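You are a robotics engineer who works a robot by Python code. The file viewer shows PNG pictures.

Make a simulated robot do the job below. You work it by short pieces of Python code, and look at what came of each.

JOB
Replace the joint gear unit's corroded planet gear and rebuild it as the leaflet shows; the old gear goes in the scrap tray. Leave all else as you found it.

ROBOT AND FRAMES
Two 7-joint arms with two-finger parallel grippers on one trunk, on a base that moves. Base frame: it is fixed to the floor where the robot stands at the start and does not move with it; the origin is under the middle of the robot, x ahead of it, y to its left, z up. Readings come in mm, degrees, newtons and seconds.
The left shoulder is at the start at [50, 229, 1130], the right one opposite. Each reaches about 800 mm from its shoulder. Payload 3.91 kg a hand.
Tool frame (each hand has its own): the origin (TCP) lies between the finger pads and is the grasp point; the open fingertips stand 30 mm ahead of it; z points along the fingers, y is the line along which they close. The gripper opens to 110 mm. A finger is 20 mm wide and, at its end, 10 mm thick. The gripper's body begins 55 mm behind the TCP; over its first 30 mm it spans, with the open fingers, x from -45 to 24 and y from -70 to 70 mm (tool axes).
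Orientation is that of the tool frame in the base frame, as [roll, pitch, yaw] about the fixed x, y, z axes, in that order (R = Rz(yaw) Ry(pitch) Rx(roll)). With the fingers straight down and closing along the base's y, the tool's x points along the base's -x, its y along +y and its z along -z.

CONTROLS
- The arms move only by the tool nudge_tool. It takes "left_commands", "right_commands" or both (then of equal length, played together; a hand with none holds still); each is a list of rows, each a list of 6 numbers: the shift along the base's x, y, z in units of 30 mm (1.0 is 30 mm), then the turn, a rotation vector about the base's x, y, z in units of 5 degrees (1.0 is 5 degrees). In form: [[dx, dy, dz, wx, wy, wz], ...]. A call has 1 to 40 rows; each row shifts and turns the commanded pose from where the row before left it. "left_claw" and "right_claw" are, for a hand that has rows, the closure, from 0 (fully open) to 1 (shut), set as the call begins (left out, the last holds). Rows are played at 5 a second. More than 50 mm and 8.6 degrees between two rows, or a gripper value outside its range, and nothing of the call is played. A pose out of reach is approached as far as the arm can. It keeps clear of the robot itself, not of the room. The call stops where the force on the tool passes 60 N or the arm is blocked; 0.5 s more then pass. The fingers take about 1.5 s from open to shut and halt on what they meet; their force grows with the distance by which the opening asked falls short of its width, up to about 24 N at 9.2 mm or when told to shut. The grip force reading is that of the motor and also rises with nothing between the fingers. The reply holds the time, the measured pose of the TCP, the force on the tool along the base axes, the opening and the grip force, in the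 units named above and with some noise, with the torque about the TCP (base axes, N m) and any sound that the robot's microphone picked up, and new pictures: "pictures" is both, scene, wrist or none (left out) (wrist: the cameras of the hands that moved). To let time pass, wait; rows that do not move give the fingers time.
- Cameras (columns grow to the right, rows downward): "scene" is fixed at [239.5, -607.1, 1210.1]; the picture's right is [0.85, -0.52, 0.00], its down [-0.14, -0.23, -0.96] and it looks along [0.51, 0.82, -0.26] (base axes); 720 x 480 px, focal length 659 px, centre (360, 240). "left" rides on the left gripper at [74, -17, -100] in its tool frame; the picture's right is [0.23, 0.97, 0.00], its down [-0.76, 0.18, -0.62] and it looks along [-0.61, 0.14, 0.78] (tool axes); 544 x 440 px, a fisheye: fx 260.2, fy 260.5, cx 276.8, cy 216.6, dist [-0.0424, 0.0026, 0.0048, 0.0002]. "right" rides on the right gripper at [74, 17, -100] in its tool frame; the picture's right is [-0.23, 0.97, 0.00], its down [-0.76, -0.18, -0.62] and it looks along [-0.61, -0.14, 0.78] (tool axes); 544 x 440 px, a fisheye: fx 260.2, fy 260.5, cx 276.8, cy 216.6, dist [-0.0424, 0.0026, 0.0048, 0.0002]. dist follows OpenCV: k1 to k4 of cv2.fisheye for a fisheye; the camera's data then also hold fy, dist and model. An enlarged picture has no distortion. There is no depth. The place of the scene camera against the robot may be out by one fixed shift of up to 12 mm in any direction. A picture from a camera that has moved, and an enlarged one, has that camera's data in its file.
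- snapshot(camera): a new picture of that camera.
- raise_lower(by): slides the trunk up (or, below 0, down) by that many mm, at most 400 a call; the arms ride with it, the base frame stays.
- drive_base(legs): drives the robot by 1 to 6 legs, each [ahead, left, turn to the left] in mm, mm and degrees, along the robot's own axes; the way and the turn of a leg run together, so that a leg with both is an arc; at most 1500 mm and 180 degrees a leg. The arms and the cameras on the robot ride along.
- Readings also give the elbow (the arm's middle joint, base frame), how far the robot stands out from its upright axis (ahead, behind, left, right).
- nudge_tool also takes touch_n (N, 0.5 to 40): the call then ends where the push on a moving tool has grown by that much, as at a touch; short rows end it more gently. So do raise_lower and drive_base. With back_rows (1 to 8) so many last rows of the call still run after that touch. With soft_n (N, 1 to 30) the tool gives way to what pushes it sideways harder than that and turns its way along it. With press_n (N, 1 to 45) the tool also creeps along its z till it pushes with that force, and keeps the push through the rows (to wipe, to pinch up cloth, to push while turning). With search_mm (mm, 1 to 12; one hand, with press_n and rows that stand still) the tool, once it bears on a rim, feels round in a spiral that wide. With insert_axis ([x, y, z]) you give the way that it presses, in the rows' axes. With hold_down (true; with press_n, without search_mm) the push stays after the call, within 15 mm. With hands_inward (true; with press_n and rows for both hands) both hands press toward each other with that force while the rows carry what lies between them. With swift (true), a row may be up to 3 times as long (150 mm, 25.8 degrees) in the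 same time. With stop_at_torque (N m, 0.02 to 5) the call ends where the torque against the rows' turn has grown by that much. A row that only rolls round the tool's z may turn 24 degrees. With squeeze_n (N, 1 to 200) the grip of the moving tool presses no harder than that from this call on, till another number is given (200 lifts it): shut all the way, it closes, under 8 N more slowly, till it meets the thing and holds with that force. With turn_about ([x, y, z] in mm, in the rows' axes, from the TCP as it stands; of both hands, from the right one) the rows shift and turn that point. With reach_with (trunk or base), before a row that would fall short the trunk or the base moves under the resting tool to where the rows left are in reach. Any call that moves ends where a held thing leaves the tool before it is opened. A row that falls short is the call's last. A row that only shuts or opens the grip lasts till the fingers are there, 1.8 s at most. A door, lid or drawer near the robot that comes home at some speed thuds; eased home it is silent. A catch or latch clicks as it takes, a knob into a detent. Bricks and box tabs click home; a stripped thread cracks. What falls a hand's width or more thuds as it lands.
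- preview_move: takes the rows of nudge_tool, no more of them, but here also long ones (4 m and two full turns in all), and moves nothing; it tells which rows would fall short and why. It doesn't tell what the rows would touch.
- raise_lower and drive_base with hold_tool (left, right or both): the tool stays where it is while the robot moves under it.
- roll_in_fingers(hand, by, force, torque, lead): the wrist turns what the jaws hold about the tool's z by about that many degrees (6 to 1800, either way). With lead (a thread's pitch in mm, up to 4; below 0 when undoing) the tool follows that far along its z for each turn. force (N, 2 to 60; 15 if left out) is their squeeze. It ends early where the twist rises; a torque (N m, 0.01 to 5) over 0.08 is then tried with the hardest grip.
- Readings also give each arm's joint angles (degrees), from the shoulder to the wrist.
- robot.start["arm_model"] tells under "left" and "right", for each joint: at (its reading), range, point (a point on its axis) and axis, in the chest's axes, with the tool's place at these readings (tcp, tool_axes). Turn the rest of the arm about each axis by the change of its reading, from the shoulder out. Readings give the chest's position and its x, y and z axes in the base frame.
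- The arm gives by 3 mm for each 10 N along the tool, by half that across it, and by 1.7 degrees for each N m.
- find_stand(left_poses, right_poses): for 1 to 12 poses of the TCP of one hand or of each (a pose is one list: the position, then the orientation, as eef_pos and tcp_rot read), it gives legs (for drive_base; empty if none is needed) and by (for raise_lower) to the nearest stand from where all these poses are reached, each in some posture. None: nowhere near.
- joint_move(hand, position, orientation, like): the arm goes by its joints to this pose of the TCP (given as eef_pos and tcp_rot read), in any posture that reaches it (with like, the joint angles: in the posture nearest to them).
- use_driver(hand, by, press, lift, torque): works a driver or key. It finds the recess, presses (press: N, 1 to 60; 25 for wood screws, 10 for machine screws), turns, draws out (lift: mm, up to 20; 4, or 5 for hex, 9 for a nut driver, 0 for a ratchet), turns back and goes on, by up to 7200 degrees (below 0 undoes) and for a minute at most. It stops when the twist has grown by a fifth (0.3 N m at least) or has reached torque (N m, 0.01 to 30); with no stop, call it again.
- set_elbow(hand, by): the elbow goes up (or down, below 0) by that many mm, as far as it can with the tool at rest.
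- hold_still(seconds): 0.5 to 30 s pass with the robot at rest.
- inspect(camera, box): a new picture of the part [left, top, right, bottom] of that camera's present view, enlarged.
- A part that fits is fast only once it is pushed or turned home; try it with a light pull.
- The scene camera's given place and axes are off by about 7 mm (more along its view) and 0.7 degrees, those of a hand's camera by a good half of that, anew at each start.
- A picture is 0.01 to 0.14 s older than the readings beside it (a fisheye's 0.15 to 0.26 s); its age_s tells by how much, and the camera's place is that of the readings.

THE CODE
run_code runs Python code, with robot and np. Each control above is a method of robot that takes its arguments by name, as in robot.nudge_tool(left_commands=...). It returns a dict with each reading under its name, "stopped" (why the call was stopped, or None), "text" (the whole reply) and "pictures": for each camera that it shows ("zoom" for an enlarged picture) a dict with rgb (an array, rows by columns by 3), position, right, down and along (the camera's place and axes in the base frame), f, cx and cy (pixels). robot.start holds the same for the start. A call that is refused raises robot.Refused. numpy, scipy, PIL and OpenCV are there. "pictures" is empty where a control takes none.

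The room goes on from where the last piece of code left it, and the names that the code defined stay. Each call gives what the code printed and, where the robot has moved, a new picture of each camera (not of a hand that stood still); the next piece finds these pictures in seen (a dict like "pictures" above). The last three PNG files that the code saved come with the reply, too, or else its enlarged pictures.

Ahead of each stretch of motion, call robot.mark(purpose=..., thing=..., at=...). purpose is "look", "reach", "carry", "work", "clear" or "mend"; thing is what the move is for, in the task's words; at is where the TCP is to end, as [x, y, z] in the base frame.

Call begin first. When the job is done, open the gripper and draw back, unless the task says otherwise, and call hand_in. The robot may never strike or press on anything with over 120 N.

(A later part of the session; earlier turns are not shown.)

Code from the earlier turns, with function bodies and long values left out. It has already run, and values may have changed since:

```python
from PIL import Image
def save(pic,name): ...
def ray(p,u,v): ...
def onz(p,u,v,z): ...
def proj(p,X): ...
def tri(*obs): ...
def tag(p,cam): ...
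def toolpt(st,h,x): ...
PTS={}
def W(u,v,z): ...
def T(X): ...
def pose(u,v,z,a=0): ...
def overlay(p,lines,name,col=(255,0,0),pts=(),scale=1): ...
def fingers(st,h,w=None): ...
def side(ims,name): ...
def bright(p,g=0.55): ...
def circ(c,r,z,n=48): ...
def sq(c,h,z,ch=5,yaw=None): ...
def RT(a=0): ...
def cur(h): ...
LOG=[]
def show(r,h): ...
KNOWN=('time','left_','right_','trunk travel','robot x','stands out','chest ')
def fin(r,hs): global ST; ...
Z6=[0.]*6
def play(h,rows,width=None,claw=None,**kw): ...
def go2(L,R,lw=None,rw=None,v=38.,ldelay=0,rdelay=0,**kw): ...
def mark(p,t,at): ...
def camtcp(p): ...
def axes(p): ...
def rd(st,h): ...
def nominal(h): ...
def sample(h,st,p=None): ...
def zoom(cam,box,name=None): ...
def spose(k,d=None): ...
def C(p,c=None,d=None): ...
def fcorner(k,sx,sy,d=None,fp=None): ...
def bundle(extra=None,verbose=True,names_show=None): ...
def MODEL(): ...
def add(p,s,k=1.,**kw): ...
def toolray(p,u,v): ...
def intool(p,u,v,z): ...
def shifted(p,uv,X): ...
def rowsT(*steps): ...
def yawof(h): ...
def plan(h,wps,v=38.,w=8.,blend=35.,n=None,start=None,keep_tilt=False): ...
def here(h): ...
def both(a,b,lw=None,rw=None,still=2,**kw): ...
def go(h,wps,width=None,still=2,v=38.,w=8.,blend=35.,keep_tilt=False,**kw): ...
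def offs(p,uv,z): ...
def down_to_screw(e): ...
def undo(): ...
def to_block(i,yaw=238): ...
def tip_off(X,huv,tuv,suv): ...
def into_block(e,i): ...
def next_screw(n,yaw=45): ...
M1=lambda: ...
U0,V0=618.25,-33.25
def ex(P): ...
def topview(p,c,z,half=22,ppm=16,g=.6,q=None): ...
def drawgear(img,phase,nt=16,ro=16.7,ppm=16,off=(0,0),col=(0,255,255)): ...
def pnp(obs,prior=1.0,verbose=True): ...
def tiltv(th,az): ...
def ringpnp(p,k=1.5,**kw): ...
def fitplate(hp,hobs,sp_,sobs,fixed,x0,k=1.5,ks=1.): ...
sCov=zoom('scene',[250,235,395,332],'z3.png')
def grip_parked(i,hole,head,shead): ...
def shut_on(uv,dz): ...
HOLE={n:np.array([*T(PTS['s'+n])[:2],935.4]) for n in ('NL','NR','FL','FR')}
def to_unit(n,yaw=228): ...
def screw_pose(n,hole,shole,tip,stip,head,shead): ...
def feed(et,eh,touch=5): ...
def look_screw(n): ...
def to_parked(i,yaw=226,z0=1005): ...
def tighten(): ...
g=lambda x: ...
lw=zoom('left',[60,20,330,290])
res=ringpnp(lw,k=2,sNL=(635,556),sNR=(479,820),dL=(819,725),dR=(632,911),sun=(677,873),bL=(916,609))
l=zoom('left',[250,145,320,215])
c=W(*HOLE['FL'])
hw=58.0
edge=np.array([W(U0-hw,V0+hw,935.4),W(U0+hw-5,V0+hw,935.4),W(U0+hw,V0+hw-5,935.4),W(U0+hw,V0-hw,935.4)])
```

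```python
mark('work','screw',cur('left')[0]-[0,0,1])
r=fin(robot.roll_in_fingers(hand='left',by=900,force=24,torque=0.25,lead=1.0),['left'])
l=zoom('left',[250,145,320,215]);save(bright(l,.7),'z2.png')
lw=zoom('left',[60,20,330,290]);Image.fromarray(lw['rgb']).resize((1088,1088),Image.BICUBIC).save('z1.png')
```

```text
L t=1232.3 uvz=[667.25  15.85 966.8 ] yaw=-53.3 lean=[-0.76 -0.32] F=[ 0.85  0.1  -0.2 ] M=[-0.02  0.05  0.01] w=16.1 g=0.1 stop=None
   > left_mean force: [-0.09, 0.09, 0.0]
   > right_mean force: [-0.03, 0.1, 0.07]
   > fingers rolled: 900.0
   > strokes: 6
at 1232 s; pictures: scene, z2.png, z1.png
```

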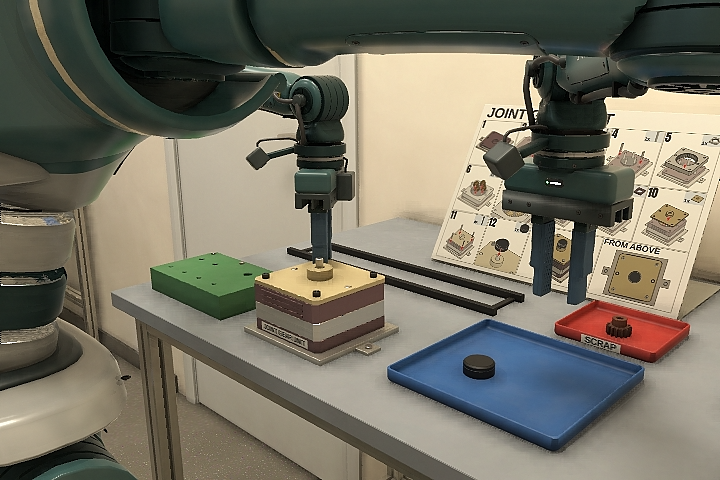

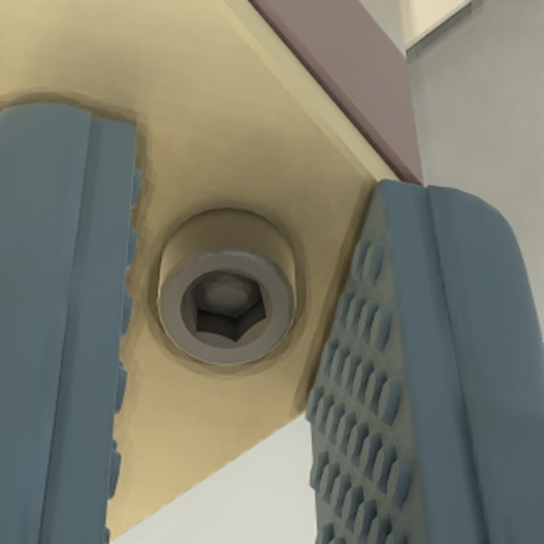

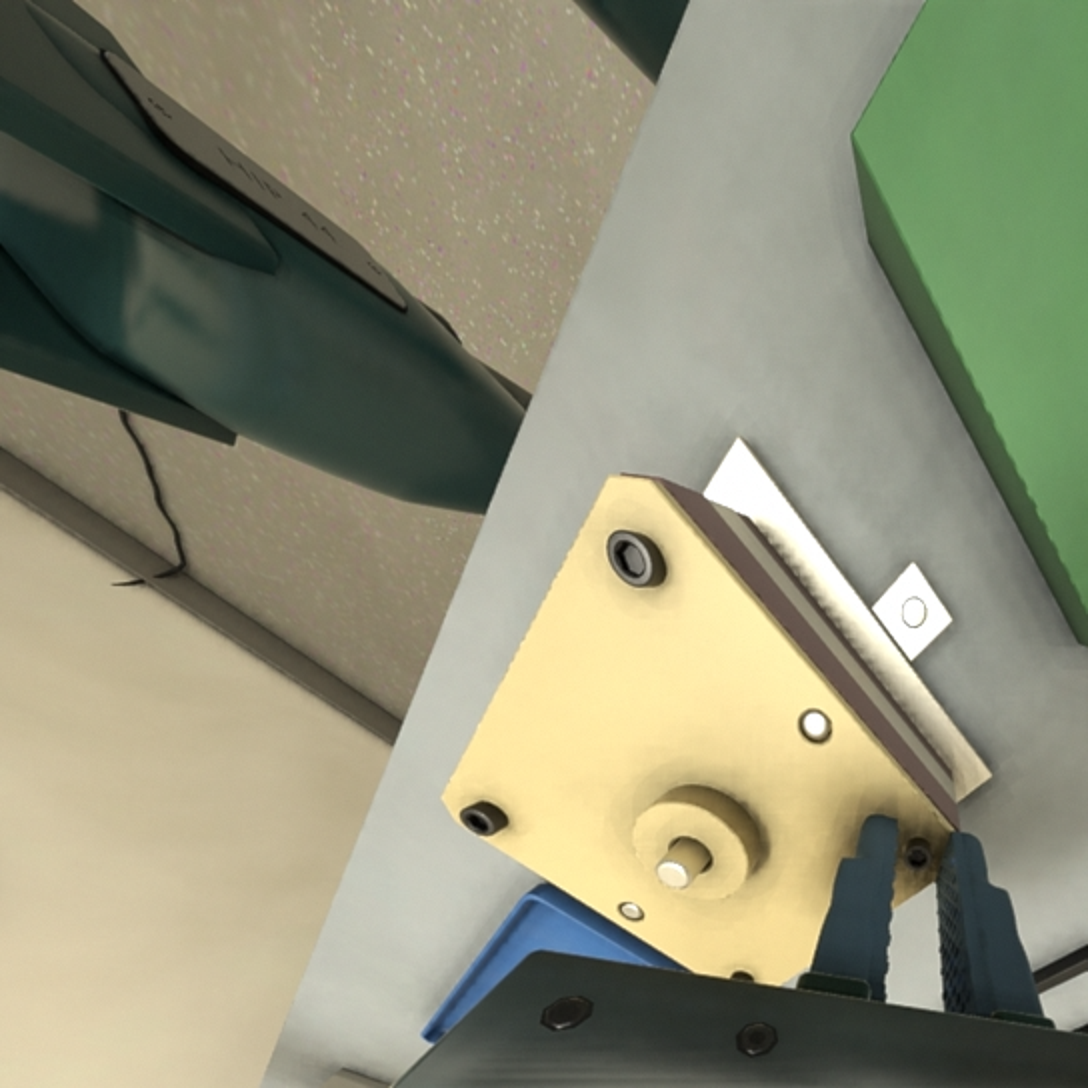

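```python
s9=zoom('scene',[250,235,395,332])
a=s9['rgb'].astype(float);b=sCov['rgb'].astype(float)
ov=np.dstack([g(a),g(b),g(b)]).clip(0,255).astype(np.uint8)
Image.fromarray(ov).resize((1440,960),Image.BICUBIC).save('z1.png')
s10=zoom('scene',[240,255,410,368]);Image.fromarray(s10['rgb']).resize((1440,960),Image.BICUBIC).save('z2.png')
print(ringpnp(lw,k=2,sNL=(632,558),sNR=(479,820),dL=(815,725),dR=(630,911),sun=(673,873),bL=(913,611)))
l=zoom('left',[250,145,320,215]);l['rgb']=np.asarray(bright(l,.7)['rgb']) if isinstance(bright(l,.7),dict) else np.asarray(bright(l,.7))
hw=61.5
edge=np.array([W(U0-hw,V0+hw,935.4),W(U0+hw-5,V0+hw,935.4),W(U0+hw,V0+hw-5,935.4),W(U0+hw,V0-hw,935.4)])
overlay(l,[circ(c,4.9,941.3),circ(c,4.9,935.4),edge],'z3.png',scale=2)
```

```text
pose [667.93  15.88 966.45] delta [ 0.64 -0.17  0.52] [-0.    0.01  0.03] res mm [-0.02  0.19 -0.42  0.29 -0.18 -0.45  0.45 -0.38  0.01  0.22  0.17  0.18]
[667.93  15.88 966.45]
at 1232 s; pictures: z1.png, z2.png, z3.png
```

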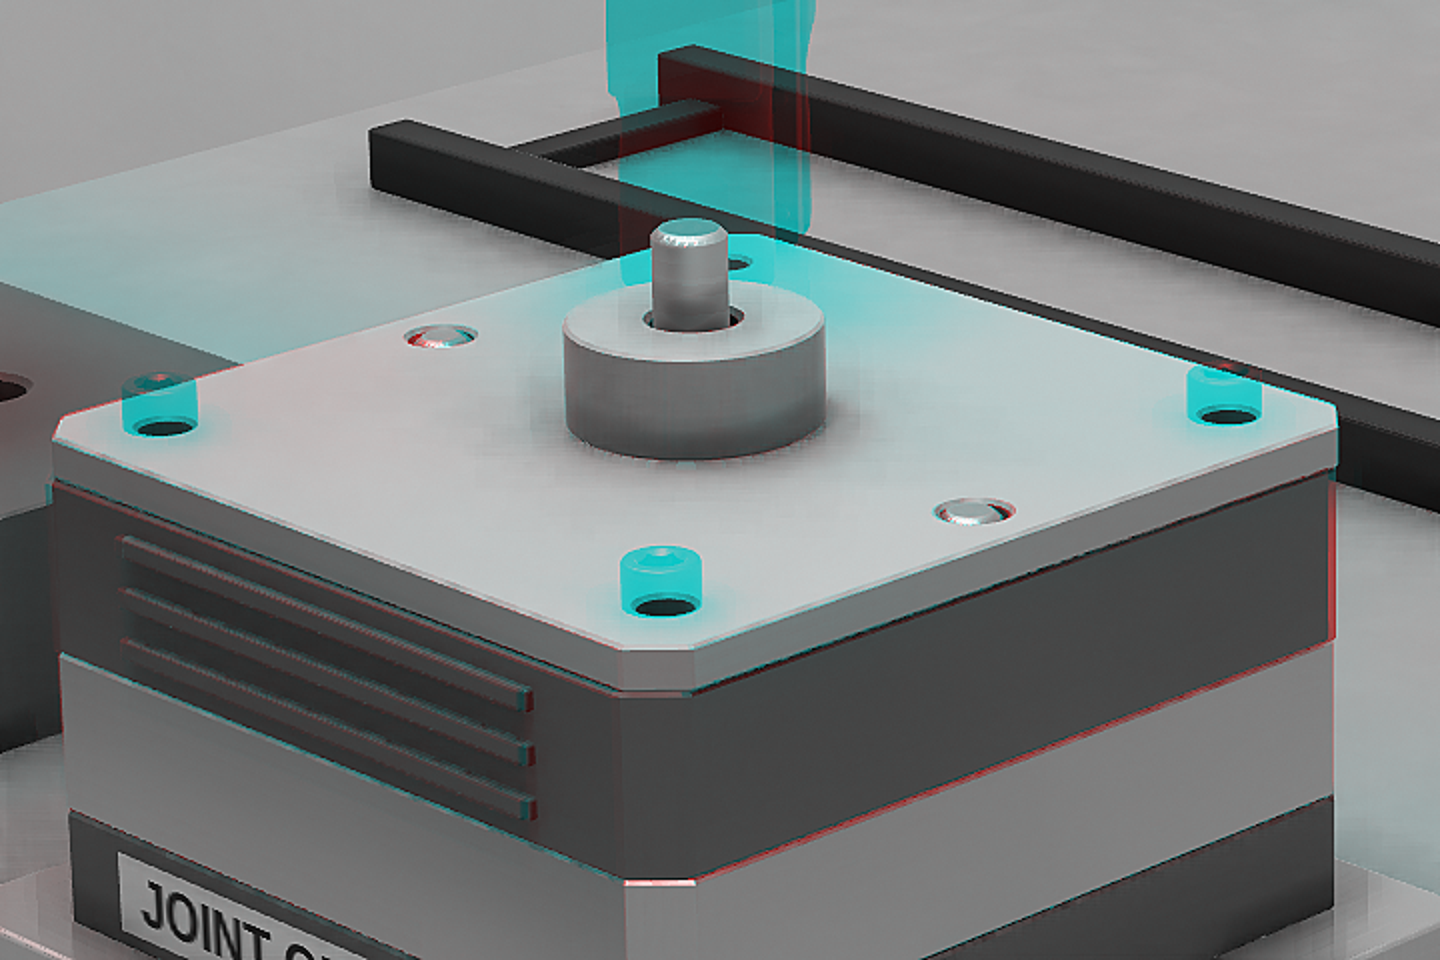

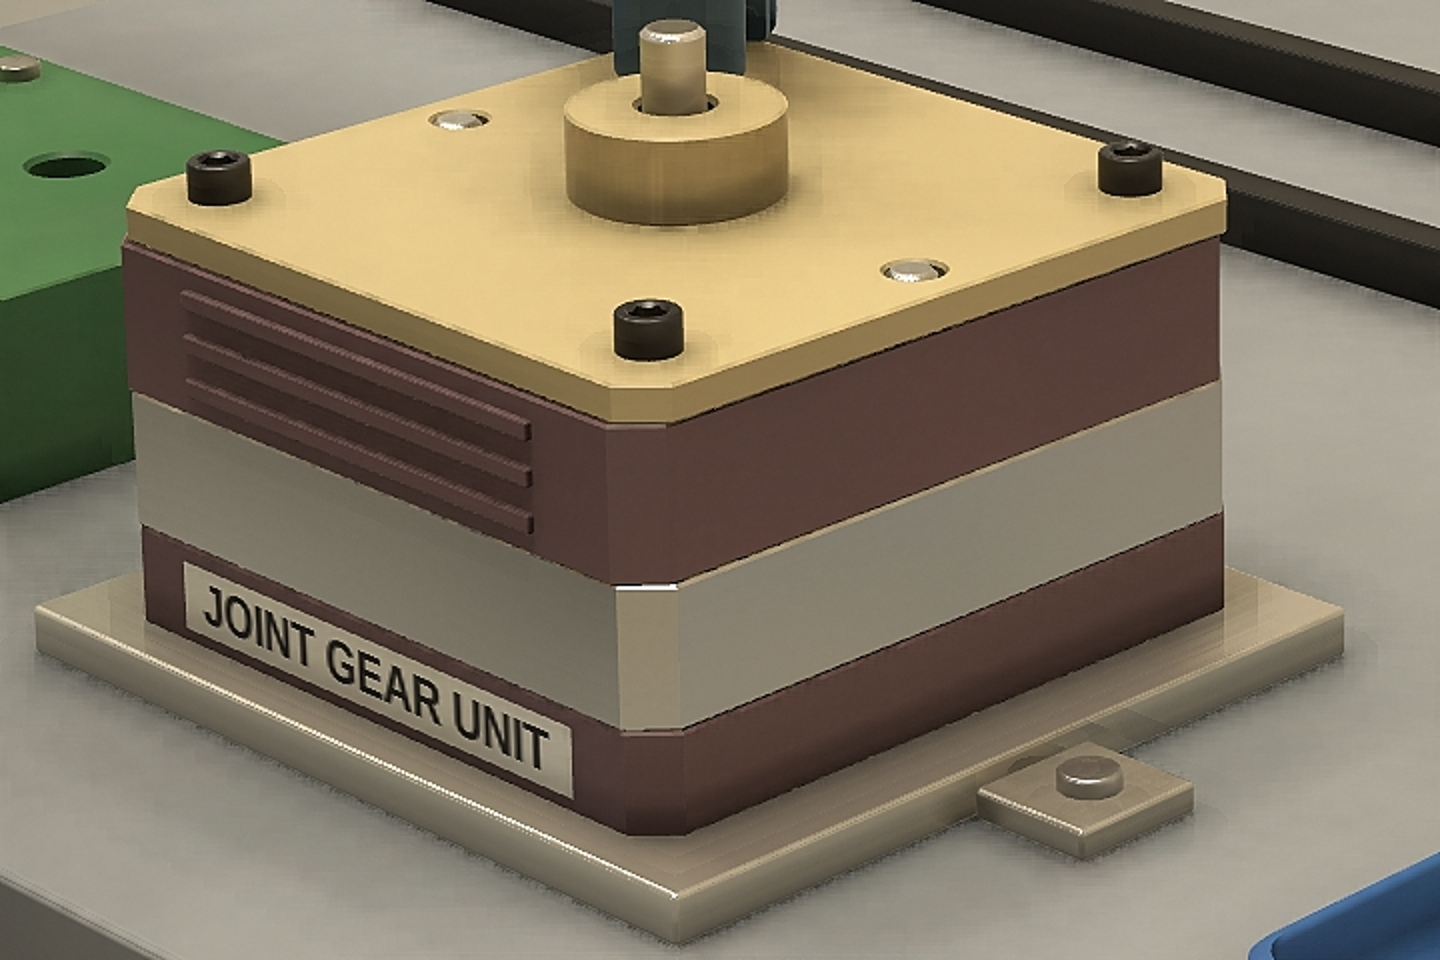

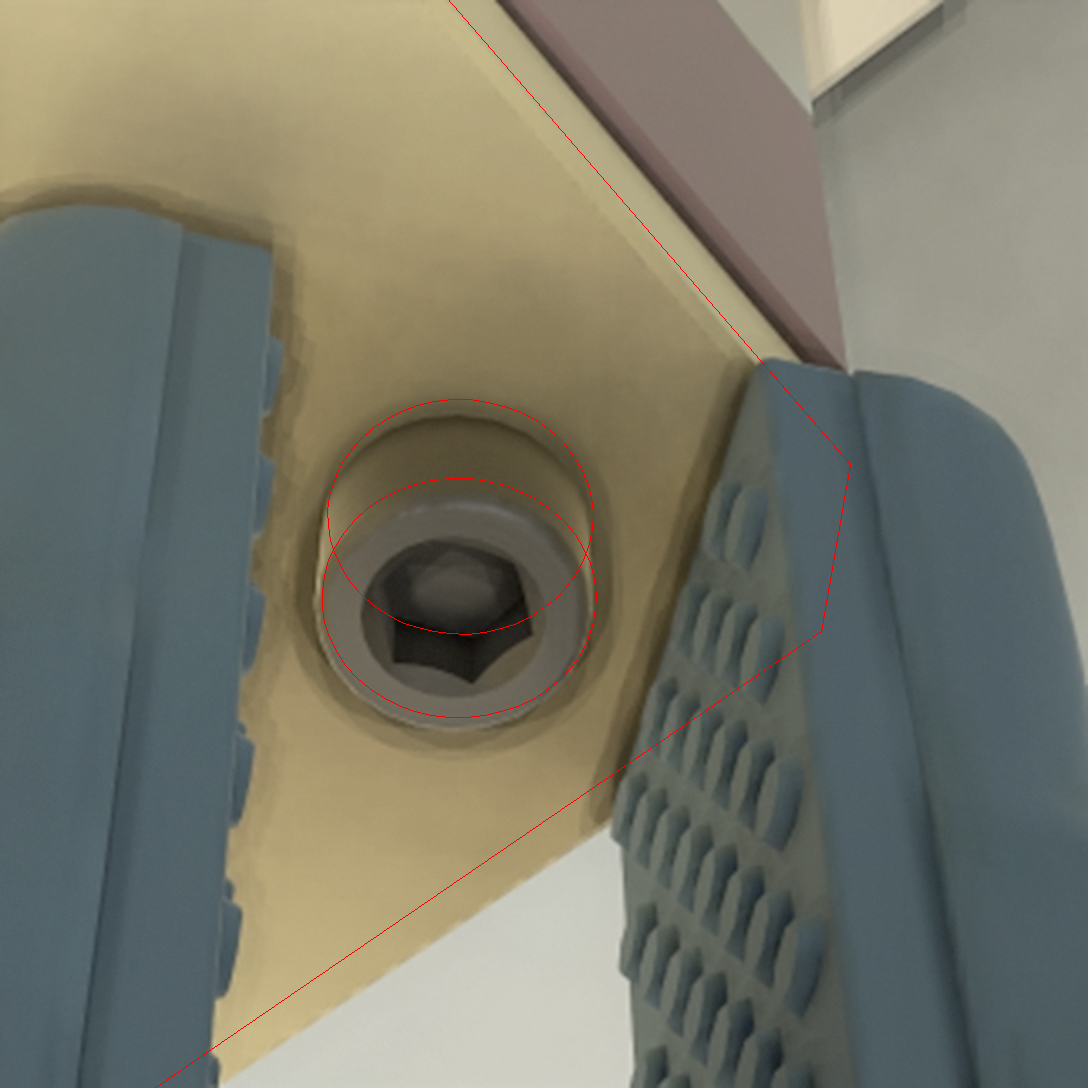

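```python
print(here('left'),yawof('left'))
```

```text
[667.25  15.85 966.8 ] -53.29999999999999
at 1232 s; pictures: none, as the robot has not moved
```

```python
for i,r in enumerate(LOG):
    if 'fingers rolled' in r['text']:
        h='left' 
        print(i,r['time'],T(LOG[i-1]['left_eef_pos']),'->',T(r['left_eef_pos']),r.get('fingers rolled'),r.get('strokes'),r['stopped'],[l for l in r['text'].split('\n') if not l.startswith(KNOWN) and 'mean' not in l and 'rolled:' not in l and 'strokes' not in l])
```

```text
11 88.6 [567.43  14.77 966.2 ] -> [570.51  16.37 969.6 ] -1140.0 7 None []
12 127.6 [570.51  16.37 969.6 ] -> [568.35  15.57 976.4 ] -540.0 4 it has come off its thread and is still held ['stopped: it has come off its thread and is still held']
18 211.9 [667.39 -81.58 966.8 ] -> [666.49 -81.87 969.7 ] -1110.0 7 None []
19 238.3 [666.49 -81.87 969.7 ] -> [667.97 -82.55 974.3 ] -360.0 3 it has come off its thread and is still held ['stopped: it has come off its thread and is still held']
26 321.4 [567.49 -84.19 965.7 ] -> [569.07 -83.24 969.  ] -1090.0 7 None []
27 359.8 [569.07 -83.24 969.  ] -> [569.82 -83.94 974.9 ] -540.0 4 it has come off its thread and is still held ['stopped: it has come off its thread and is still held']
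33 443.8 [666.92  14.08 966.8 ] -> [666.58  15.19 969.7 ] -1110.0 7 None []
34 470.5 [666.58  15.19 969.7 ] -> [667.52  16.09 976.6 ] -360.0 3 it has come off its thread and is still held ['stopped: it has come off its thread and is still held']
115 746.5 [667.61 -81.94 970.3 ] -> [666.86 -82.48 967.5 ] 1360.0 8 None []
116 790.4 [666.86 -82.48 967.5 ] -> [666.73 -82.14 968.  ] 500.0 5 it turns too hard, or the strokes slip, at about 0.17 N m []
119 862.0 [570.09  15.13 969.1 ] -> [569.29  16.88 968.  ] 1290.0 8 None []
120 893.1 [569.29  16.88 968.  ] -> [569.44  16.63 967.7 ] 320.0 4 it turns too hard, or the strokes slip, at about 0.14 N m []
126 978.4 [569.09 -81.5  970.9 ] -> [569.38 -83.22 969.1 ] 1380.0 8 None []
127 1029.2 [569.38 -83.22 969.1 ] -> [569.84 -83.02 968.7 ] 605.0 6 it turns too hard, or the strokes slip, at about 0.13 N m []
134 1113.1 [665.73  14.68 969.3 ] -> [666.82  15.34 967.8 ] 1360.0 8 None []
135 1176.0 [666.82  15.34 967.8 ] -> [666.16  14.78 965.9 ] 900.0 8 None []
136 1232.3 [666.16  14.78 965.9 ] -> [667.25  15.85 966.8 ] 900.0 6 None []
at 1232 s; pictures: none, as the robot has not moved
```

```python
p=here('left')
mark('work','screw',W(p[0],p[1],p[2]))
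go('left',[(p[0],p[1],p[2]+.2,-8.3)],still=1)
r=play('left',[Z6]*4,claw=1,squeeze_n=200)
la=zoom('left',[250,145,320,215]);save(bright(la,.7),'z1.png')
r=play('left',[[0,0,0,0,0,-.8]]*9+[Z6]*2,stop_at_torque=0.12)
lb=zoom('left',[250,145,320,215]);save(bright(lb,.7),'z2.png')
```

```text
L t=1234.5 uvz=[666.77  15.56 966.5 ] yaw=-8.1 lean=[-0.1   0.01] F=[ 0.17 -0.97  0.5 ] M=[-0.    0.02 -0.03] w=16.1 g=0.2 stop=None
   > left joints allow a turn about the tool's z of: [60.0, -290.0]
L t=1235.7 uvz=[666.77  15.56 966.6 ] yaw=-8.1 lean=[-0.11 -0.08] F=[-0.44  0.73  2.7 ] M=[0.   0.02 0.01] w=8.9 g=23.9 stop=None
   > left_mean force: [0.03, 0.57, 2.26]
   > right_mean force: [0.13, -0.42, 0.07]
   > left joints allow a turn about the tool's z of: [60.0, -290.0]
L t=1239.2 uvz=[666.96  15.51 966.6 ] yaw=-44.4 lean=[-0.21 -0.07] F=[-2.57 -2.86 -0.5 ] M=[-0.06  0.06  0.08] w=8.9 g=23.8 stop=None
   > left_mean force: [-1.31, -3.1, 0.47]
   > right_mean force: [0.0, -0.03, -0.26]
   > left joints allow a turn about the tool's z of: [30.0, -320.0]
at 1239 s; pictures: scene, left, z1.png, z2.png
```

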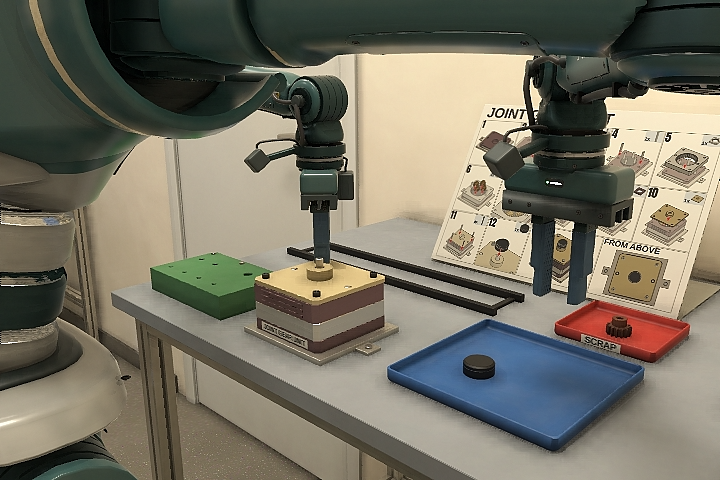

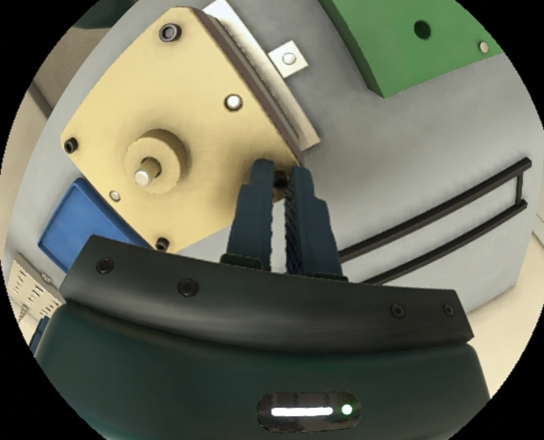

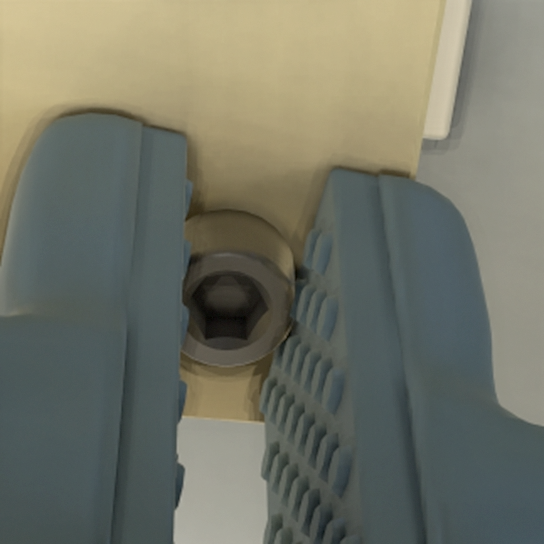

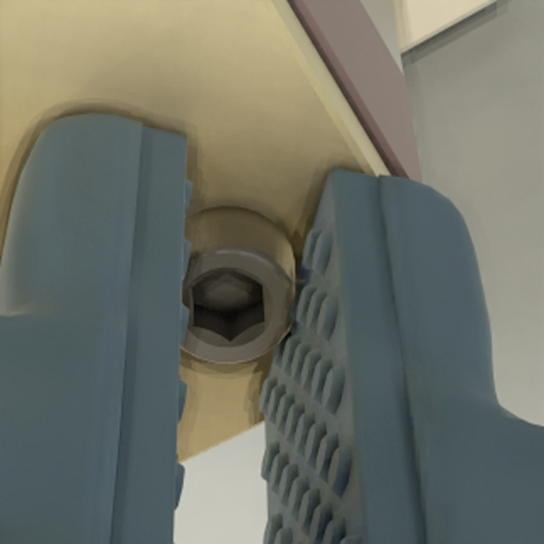

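```python
sk=zoom('scene',[420,320,540,400],'z1.png')
rk=robot.snapshot(camera='right')['pictures']['right']
pk=zoom('right',[300,130,380,210]);save(bright(pk,.6),'z2.png')
K0=W(657.2,-254.8,879.5)
overlay(sk,[circ(K0,17.75,879.5),circ(K0,17.75,864.5)],'z1.png')
print(proj(C(pk),K0))
```

```text
[[513.43 -95.88]]
at 1239 s; pictures: z2.png, z1.png
```

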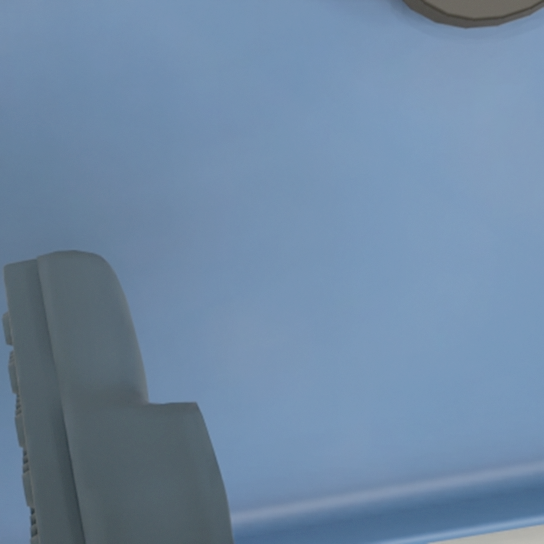

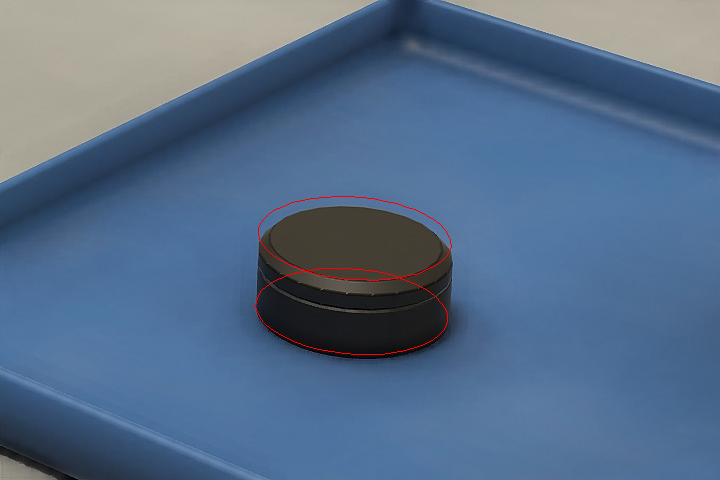

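```python
p=here('left')
mark('reach','knob',W(657.4,-255.2,897))
a=[Z6]*3+plan('left',[(p[0],p[1],1030),(590,230,1040,-20)],v=30)
b=[Z6]*2+plan('right',[(657.4,-255.2,965),(657.4,-255.2,897,0)],v=22)
print(len(a),len(b))
r=both(a,b,lw=44,rw=54,still=3)
sk=zoom('scene',[420,320,540,400],'z1.png')
pk=zoom('right',[205,120,355,270]);save(bright(pk,.6),'z2.png')
s9=zoom('scene',[265,235,385,315],'z3.png')
```

```text
15 12
L t=1243.4 uvz=[ 591.13  230.95 1038.  ] yaw=-19.9 lean=[-0.09  0.03] F=[-0.41  0.41  0.7 ] M=[-0.02 -0.01  0.02] w=43.9 g=0.0 stop=None
R t=1243.4 uvz=[ 658.4  -254.03  896.6 ] yaw=0.0 lean=[ 0.1 -0.1] F=[ 0.32 -0.39 -0.5 ] M=[0.01 0.02 0.  ] w=54.1 g=0.1 stop=None
   > left_mean force: [-0.2, 0.3, -0.18]
   > right_mean force: [0.22, 0.03, -0.47]
   > left joints allow a turn about the tool's z of: [40.0, -300.0]
   > right joints allow a turn about the tool's z of: [300.0, -50.0]
at 1243 s; pictures: scene, right, left, z1.png, z2.png, z3.png
```

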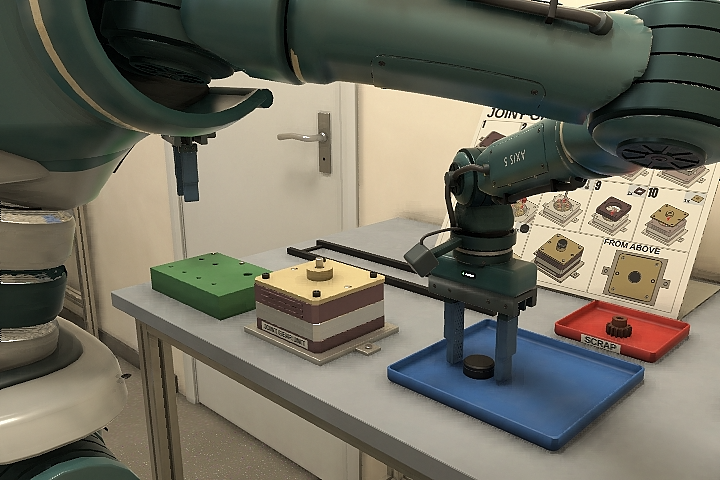

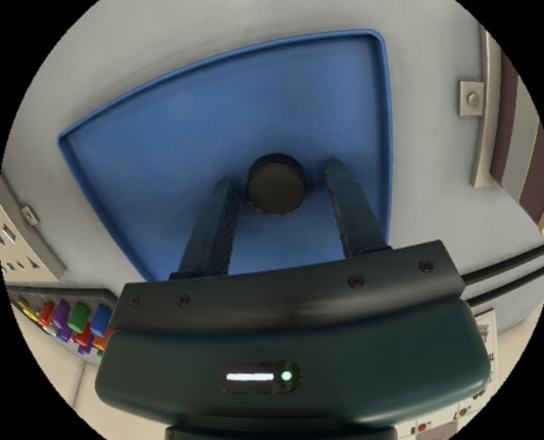

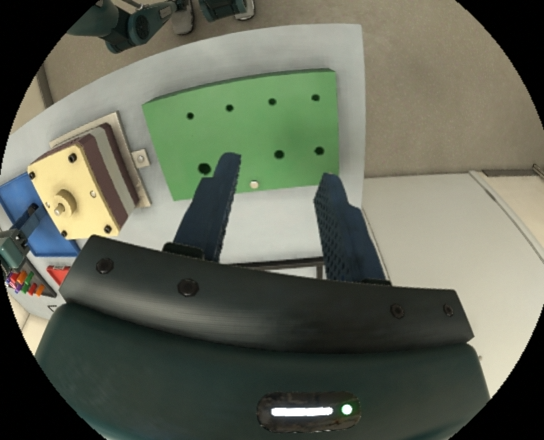

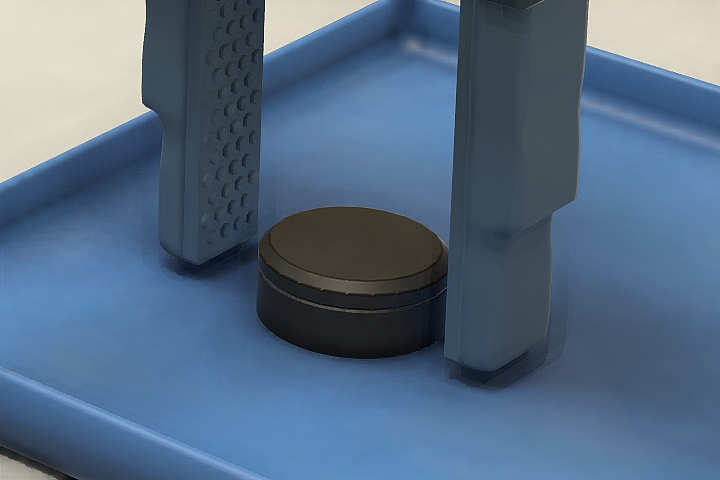

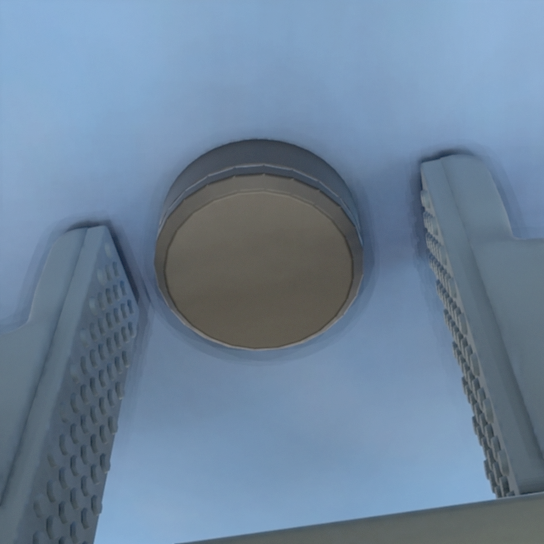

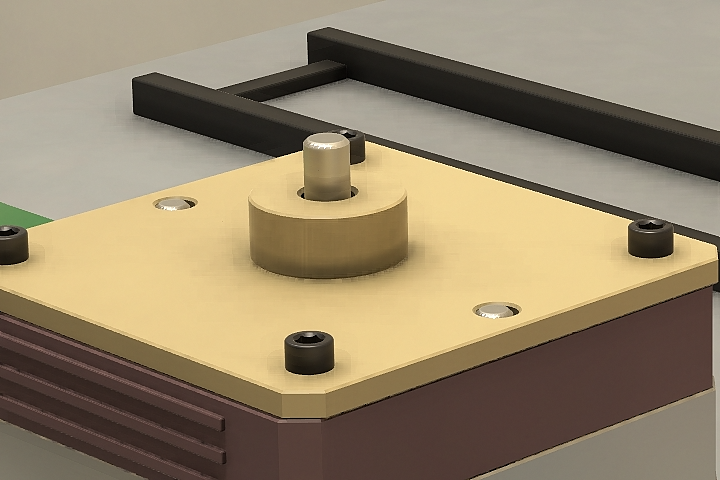

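```python
L=[]
for n in HOLE:
    c_=W(*HOLE[n]);L+=[circ(c_,4.9,941.3),circ(c_,4.9,935.4)]
overlay(s9,L,'z1.png',scale=2)
X,rr=tri((C(pk),258,268),(C(sk),355,242));print(T(X),rr,'vs TCP',T(X-spose(pk['smp'])[0]))
X=onz(C(pk),258,268,878.8);print(T(X),T(X-spose(pk['smp'])[0]))
```

```text
[ 656.62 -255.44  879.  ] [0.05, 0.05] vs TCP [ -1.95  -1.8  -18.27]
[ 656.79 -255.5   878.8 ] [ -1.78  -1.87 -18.47]
at 1243 s; pictures: z1.png
```

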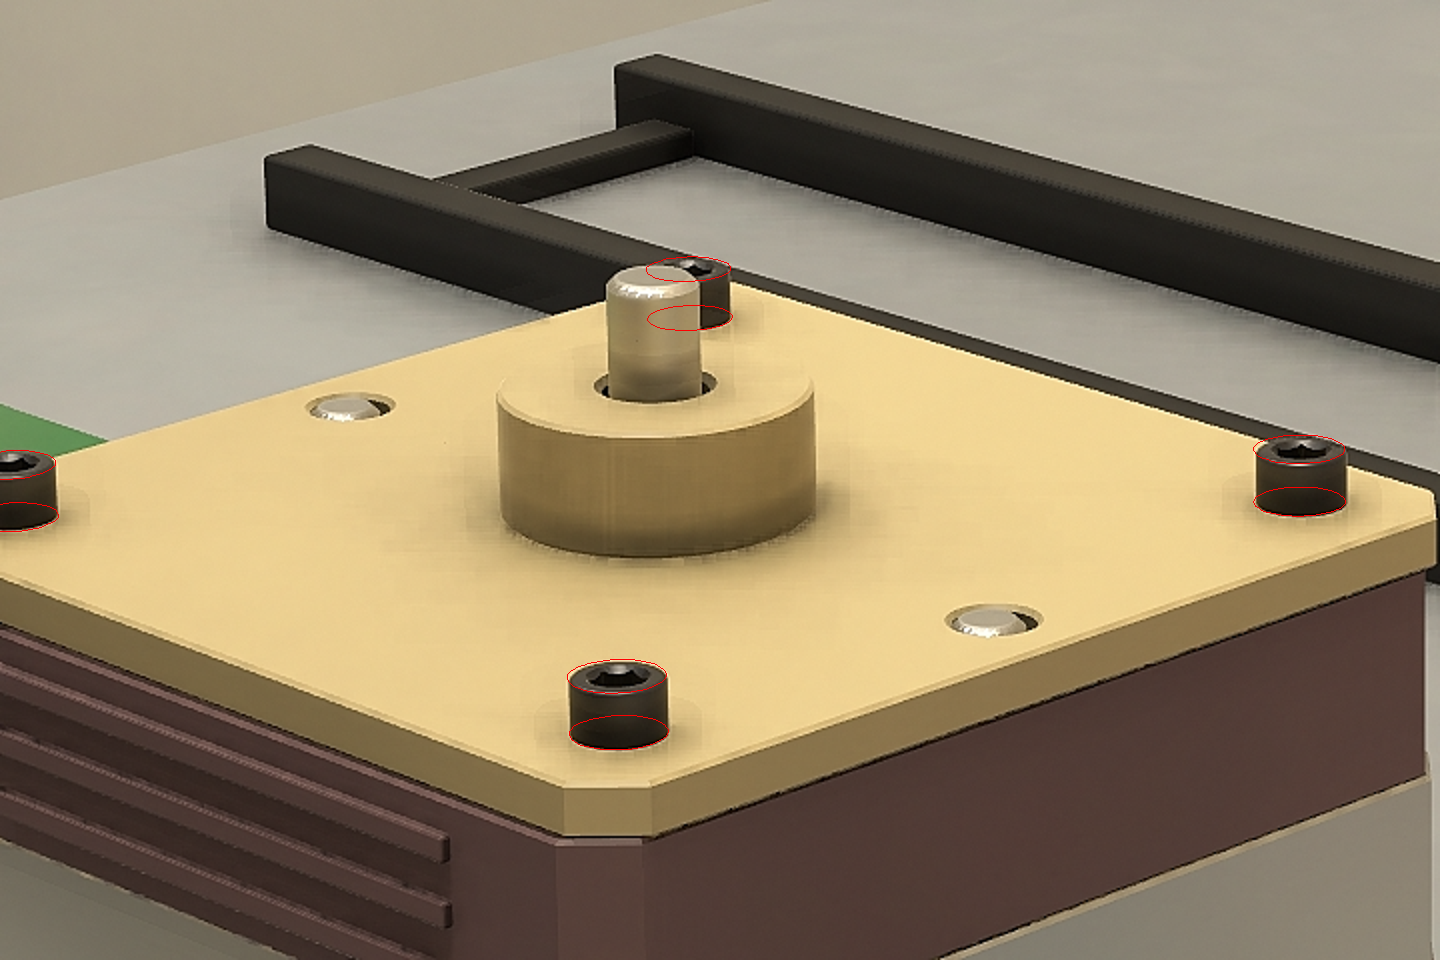

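```python
mark('reach','knob',W(656.8,-255.6,895.8))
r=play('right',rowsT((-1.7,-1.6,-.8,2))+[Z6]*4,claw=1,squeeze_n=200)
sk=zoom('scene',[420,320,540,400],'z1.png')
pk=zoom('right',[205,120,355,270]);save(bright(pk,.6),'z2.png')
```

```text
R t=1244.7 uvz=[ 656.42 -257.04  896.7 ] yaw=0.0 lean=[ 0.1 -0.1] F=[-0.46 -0.19  0.2 ] M=[-0.01  0.01 -0.02] w=35.1 g=24.0 stop=None
   > left_mean force: [-0.04, -0.04, 0.33]
   > right_mean force: [-0.01, -0.36, -0.05]
   > right joints allow a turn about the tool's z of: [300.0, -50.0]
at 1245 s; pictures: scene, right, z1.png, z2.png
```

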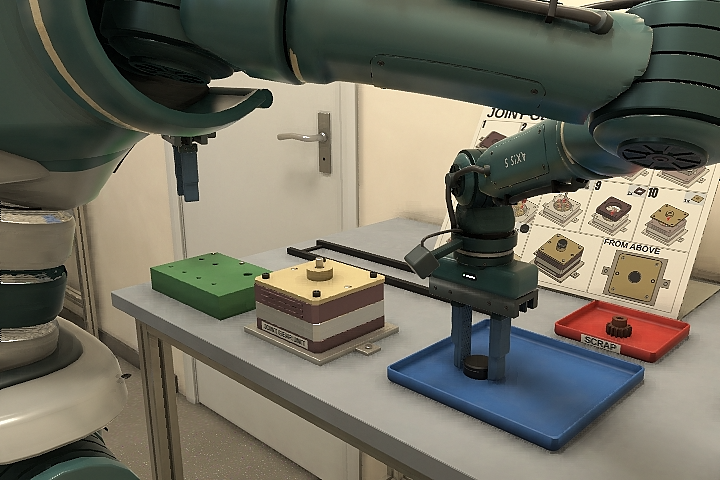

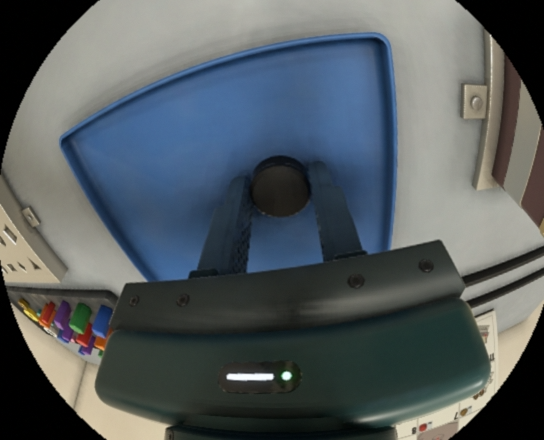

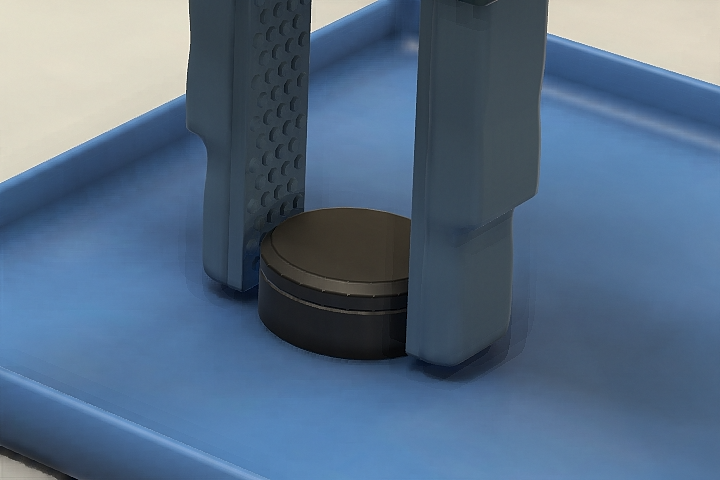

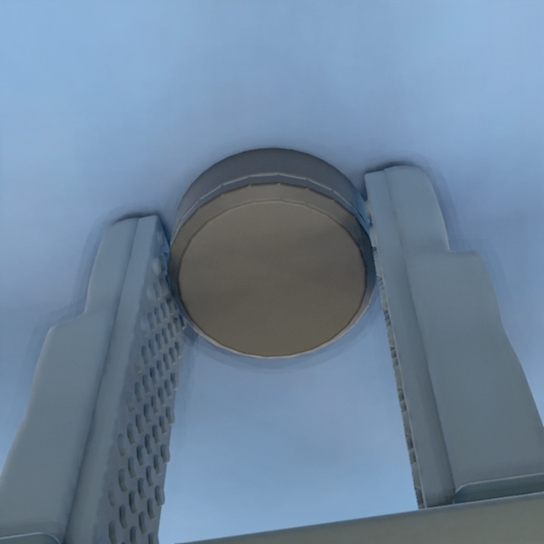

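```python
p=here('right')
mark('carry','knob',W(U0,V0,999.5))
r=go('right',[(p[0],p[1],1018),(U0,V0,1018),(U0,V0,999.5,0)],still=3,v=32,blend=45)
sk=zoom('scene',[275,220,365,280],'z1.png')
pk=zoom('right',[205,100,355,250]);save(bright(pk,.8),'z2.png')
pw=zoom('right',[150,30,410,290]);Image.fromarray(pw['rgb']).resize((1088,1088),Image.BICUBIC).save('z3.png')
```

```text
R t=1248.0 uvz=[616.45 -30.85 999.1 ] yaw=0.1 lean=[-0.3 -0. ] F=[-0.24 -0.97  0.  ] M=[-0.01  0.    0.02] w=35.1 g=24.2 stop=None
   > left_mean force: [-0.05, 0.02, -0.36]
   > right_mean force: [-0.19, 0.45, -0.17]
   > right joints allow a turn about the tool's z of: [260.0, -80.0]
at 1248 s; pictures: scene, right, z1.png, z2.png, z3.png
```

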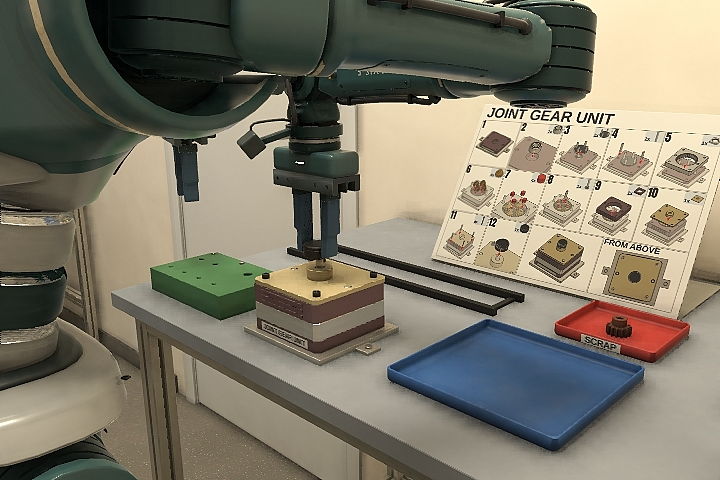

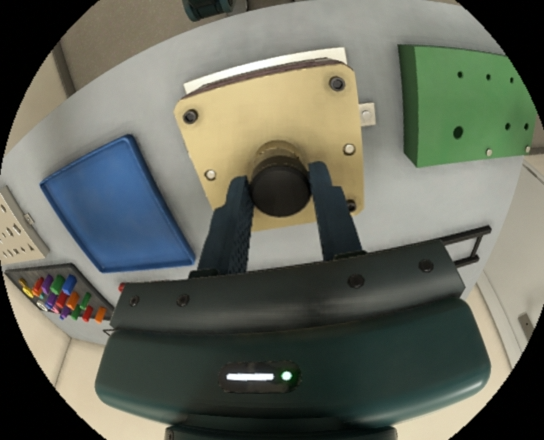

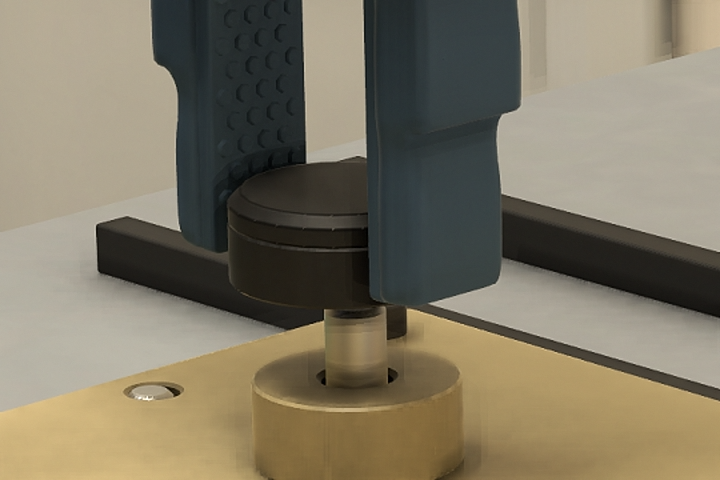

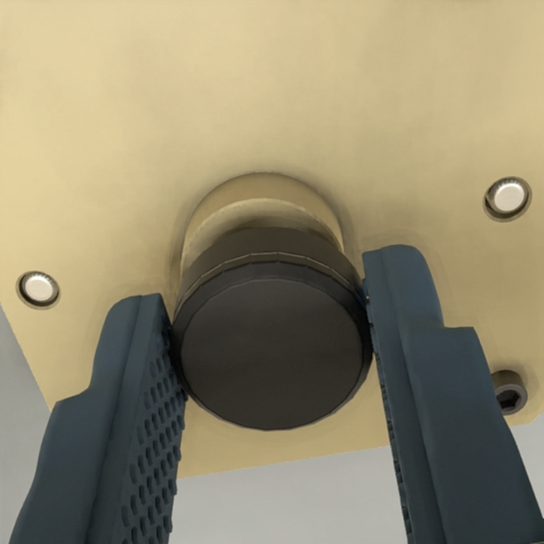

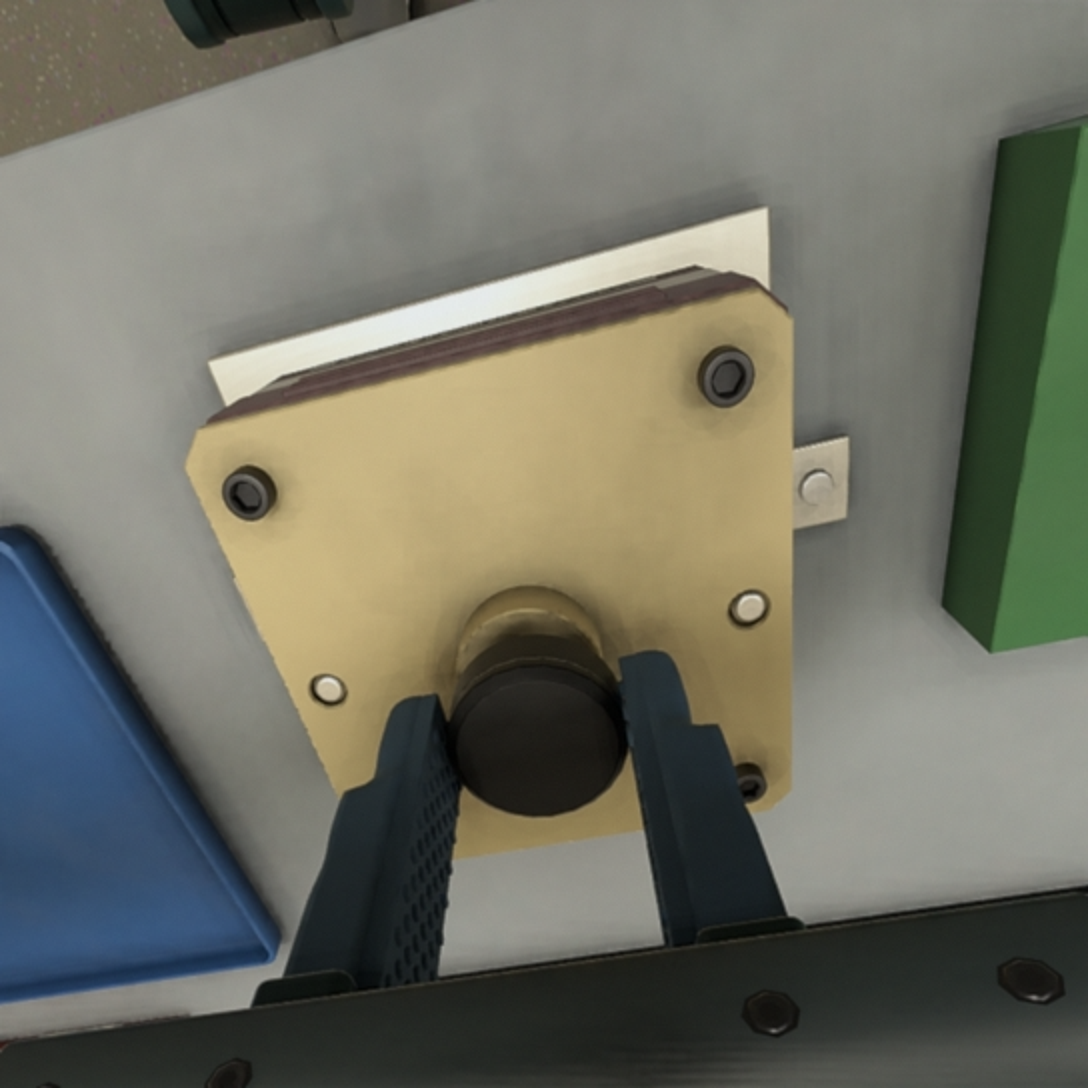

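```python
ringpnp(pw,k=2,sNL=(727,378),sNR=(248,494),dL=(749,607),dR=(328,689),sFL=(750,785),bL=(817,488))
P=spose(pk['smp'])[0]
zt=P[2]-17.8
X=onz(C(pk),272,354,zt);print('knob top',T(X),'in hand',T(X-P))
X2,rr=tri((C(pk),272,354),(C(sk),337,189));print('tri',T(X2),rr)
print('sun',T(PTS['sun']), 'shaft by scene', T(onz(C(sk),356,368,951)))
S=PTS['sun']
overlay(sk,[circ(X,17.75,zt-14.5),circ(X,15.5,zt),circ(X,17.75,zt-2.2),circ(S,5,961),circ(S,5,949.7)],'z1.png',scale=2)
pk2=dict(pk);pk2['rgb']=np.asarray(bright(pk,.7)['rgb']) if isinstance(bright(pk,.7),dict) else np.asarray(bright(pk,.7))
overlay(pk2,[circ(X,17.75,zt-14.5),circ(X,15.5,zt),circ(W(U0,V0,0),17,949.7),circ(W(U0,V0,0),17,935.4)],'z2.png',scale=2)
```

```text
pose [617.32 -31.56 998.44] delta [ 0.25 -0.59 -0.43] [-0.02  0.03  0.05] res mm [ 0.18 -0.01  0.    0.3  -0.19 -0.53  0.32 -0.04 -0.26  0.66 -0.1  -0.39]
knob top [617.56 -31.4  980.64] in hand [  0.24   0.16 -17.8 ]
tri [617.39 -31.31 980.59] [0.19, 0.19]
sun [618.52 -33.49 961.16] shaft by scene [618.08 -33.62 951.  ]
at 1248 s; pictures: z1.png, z2.png
```

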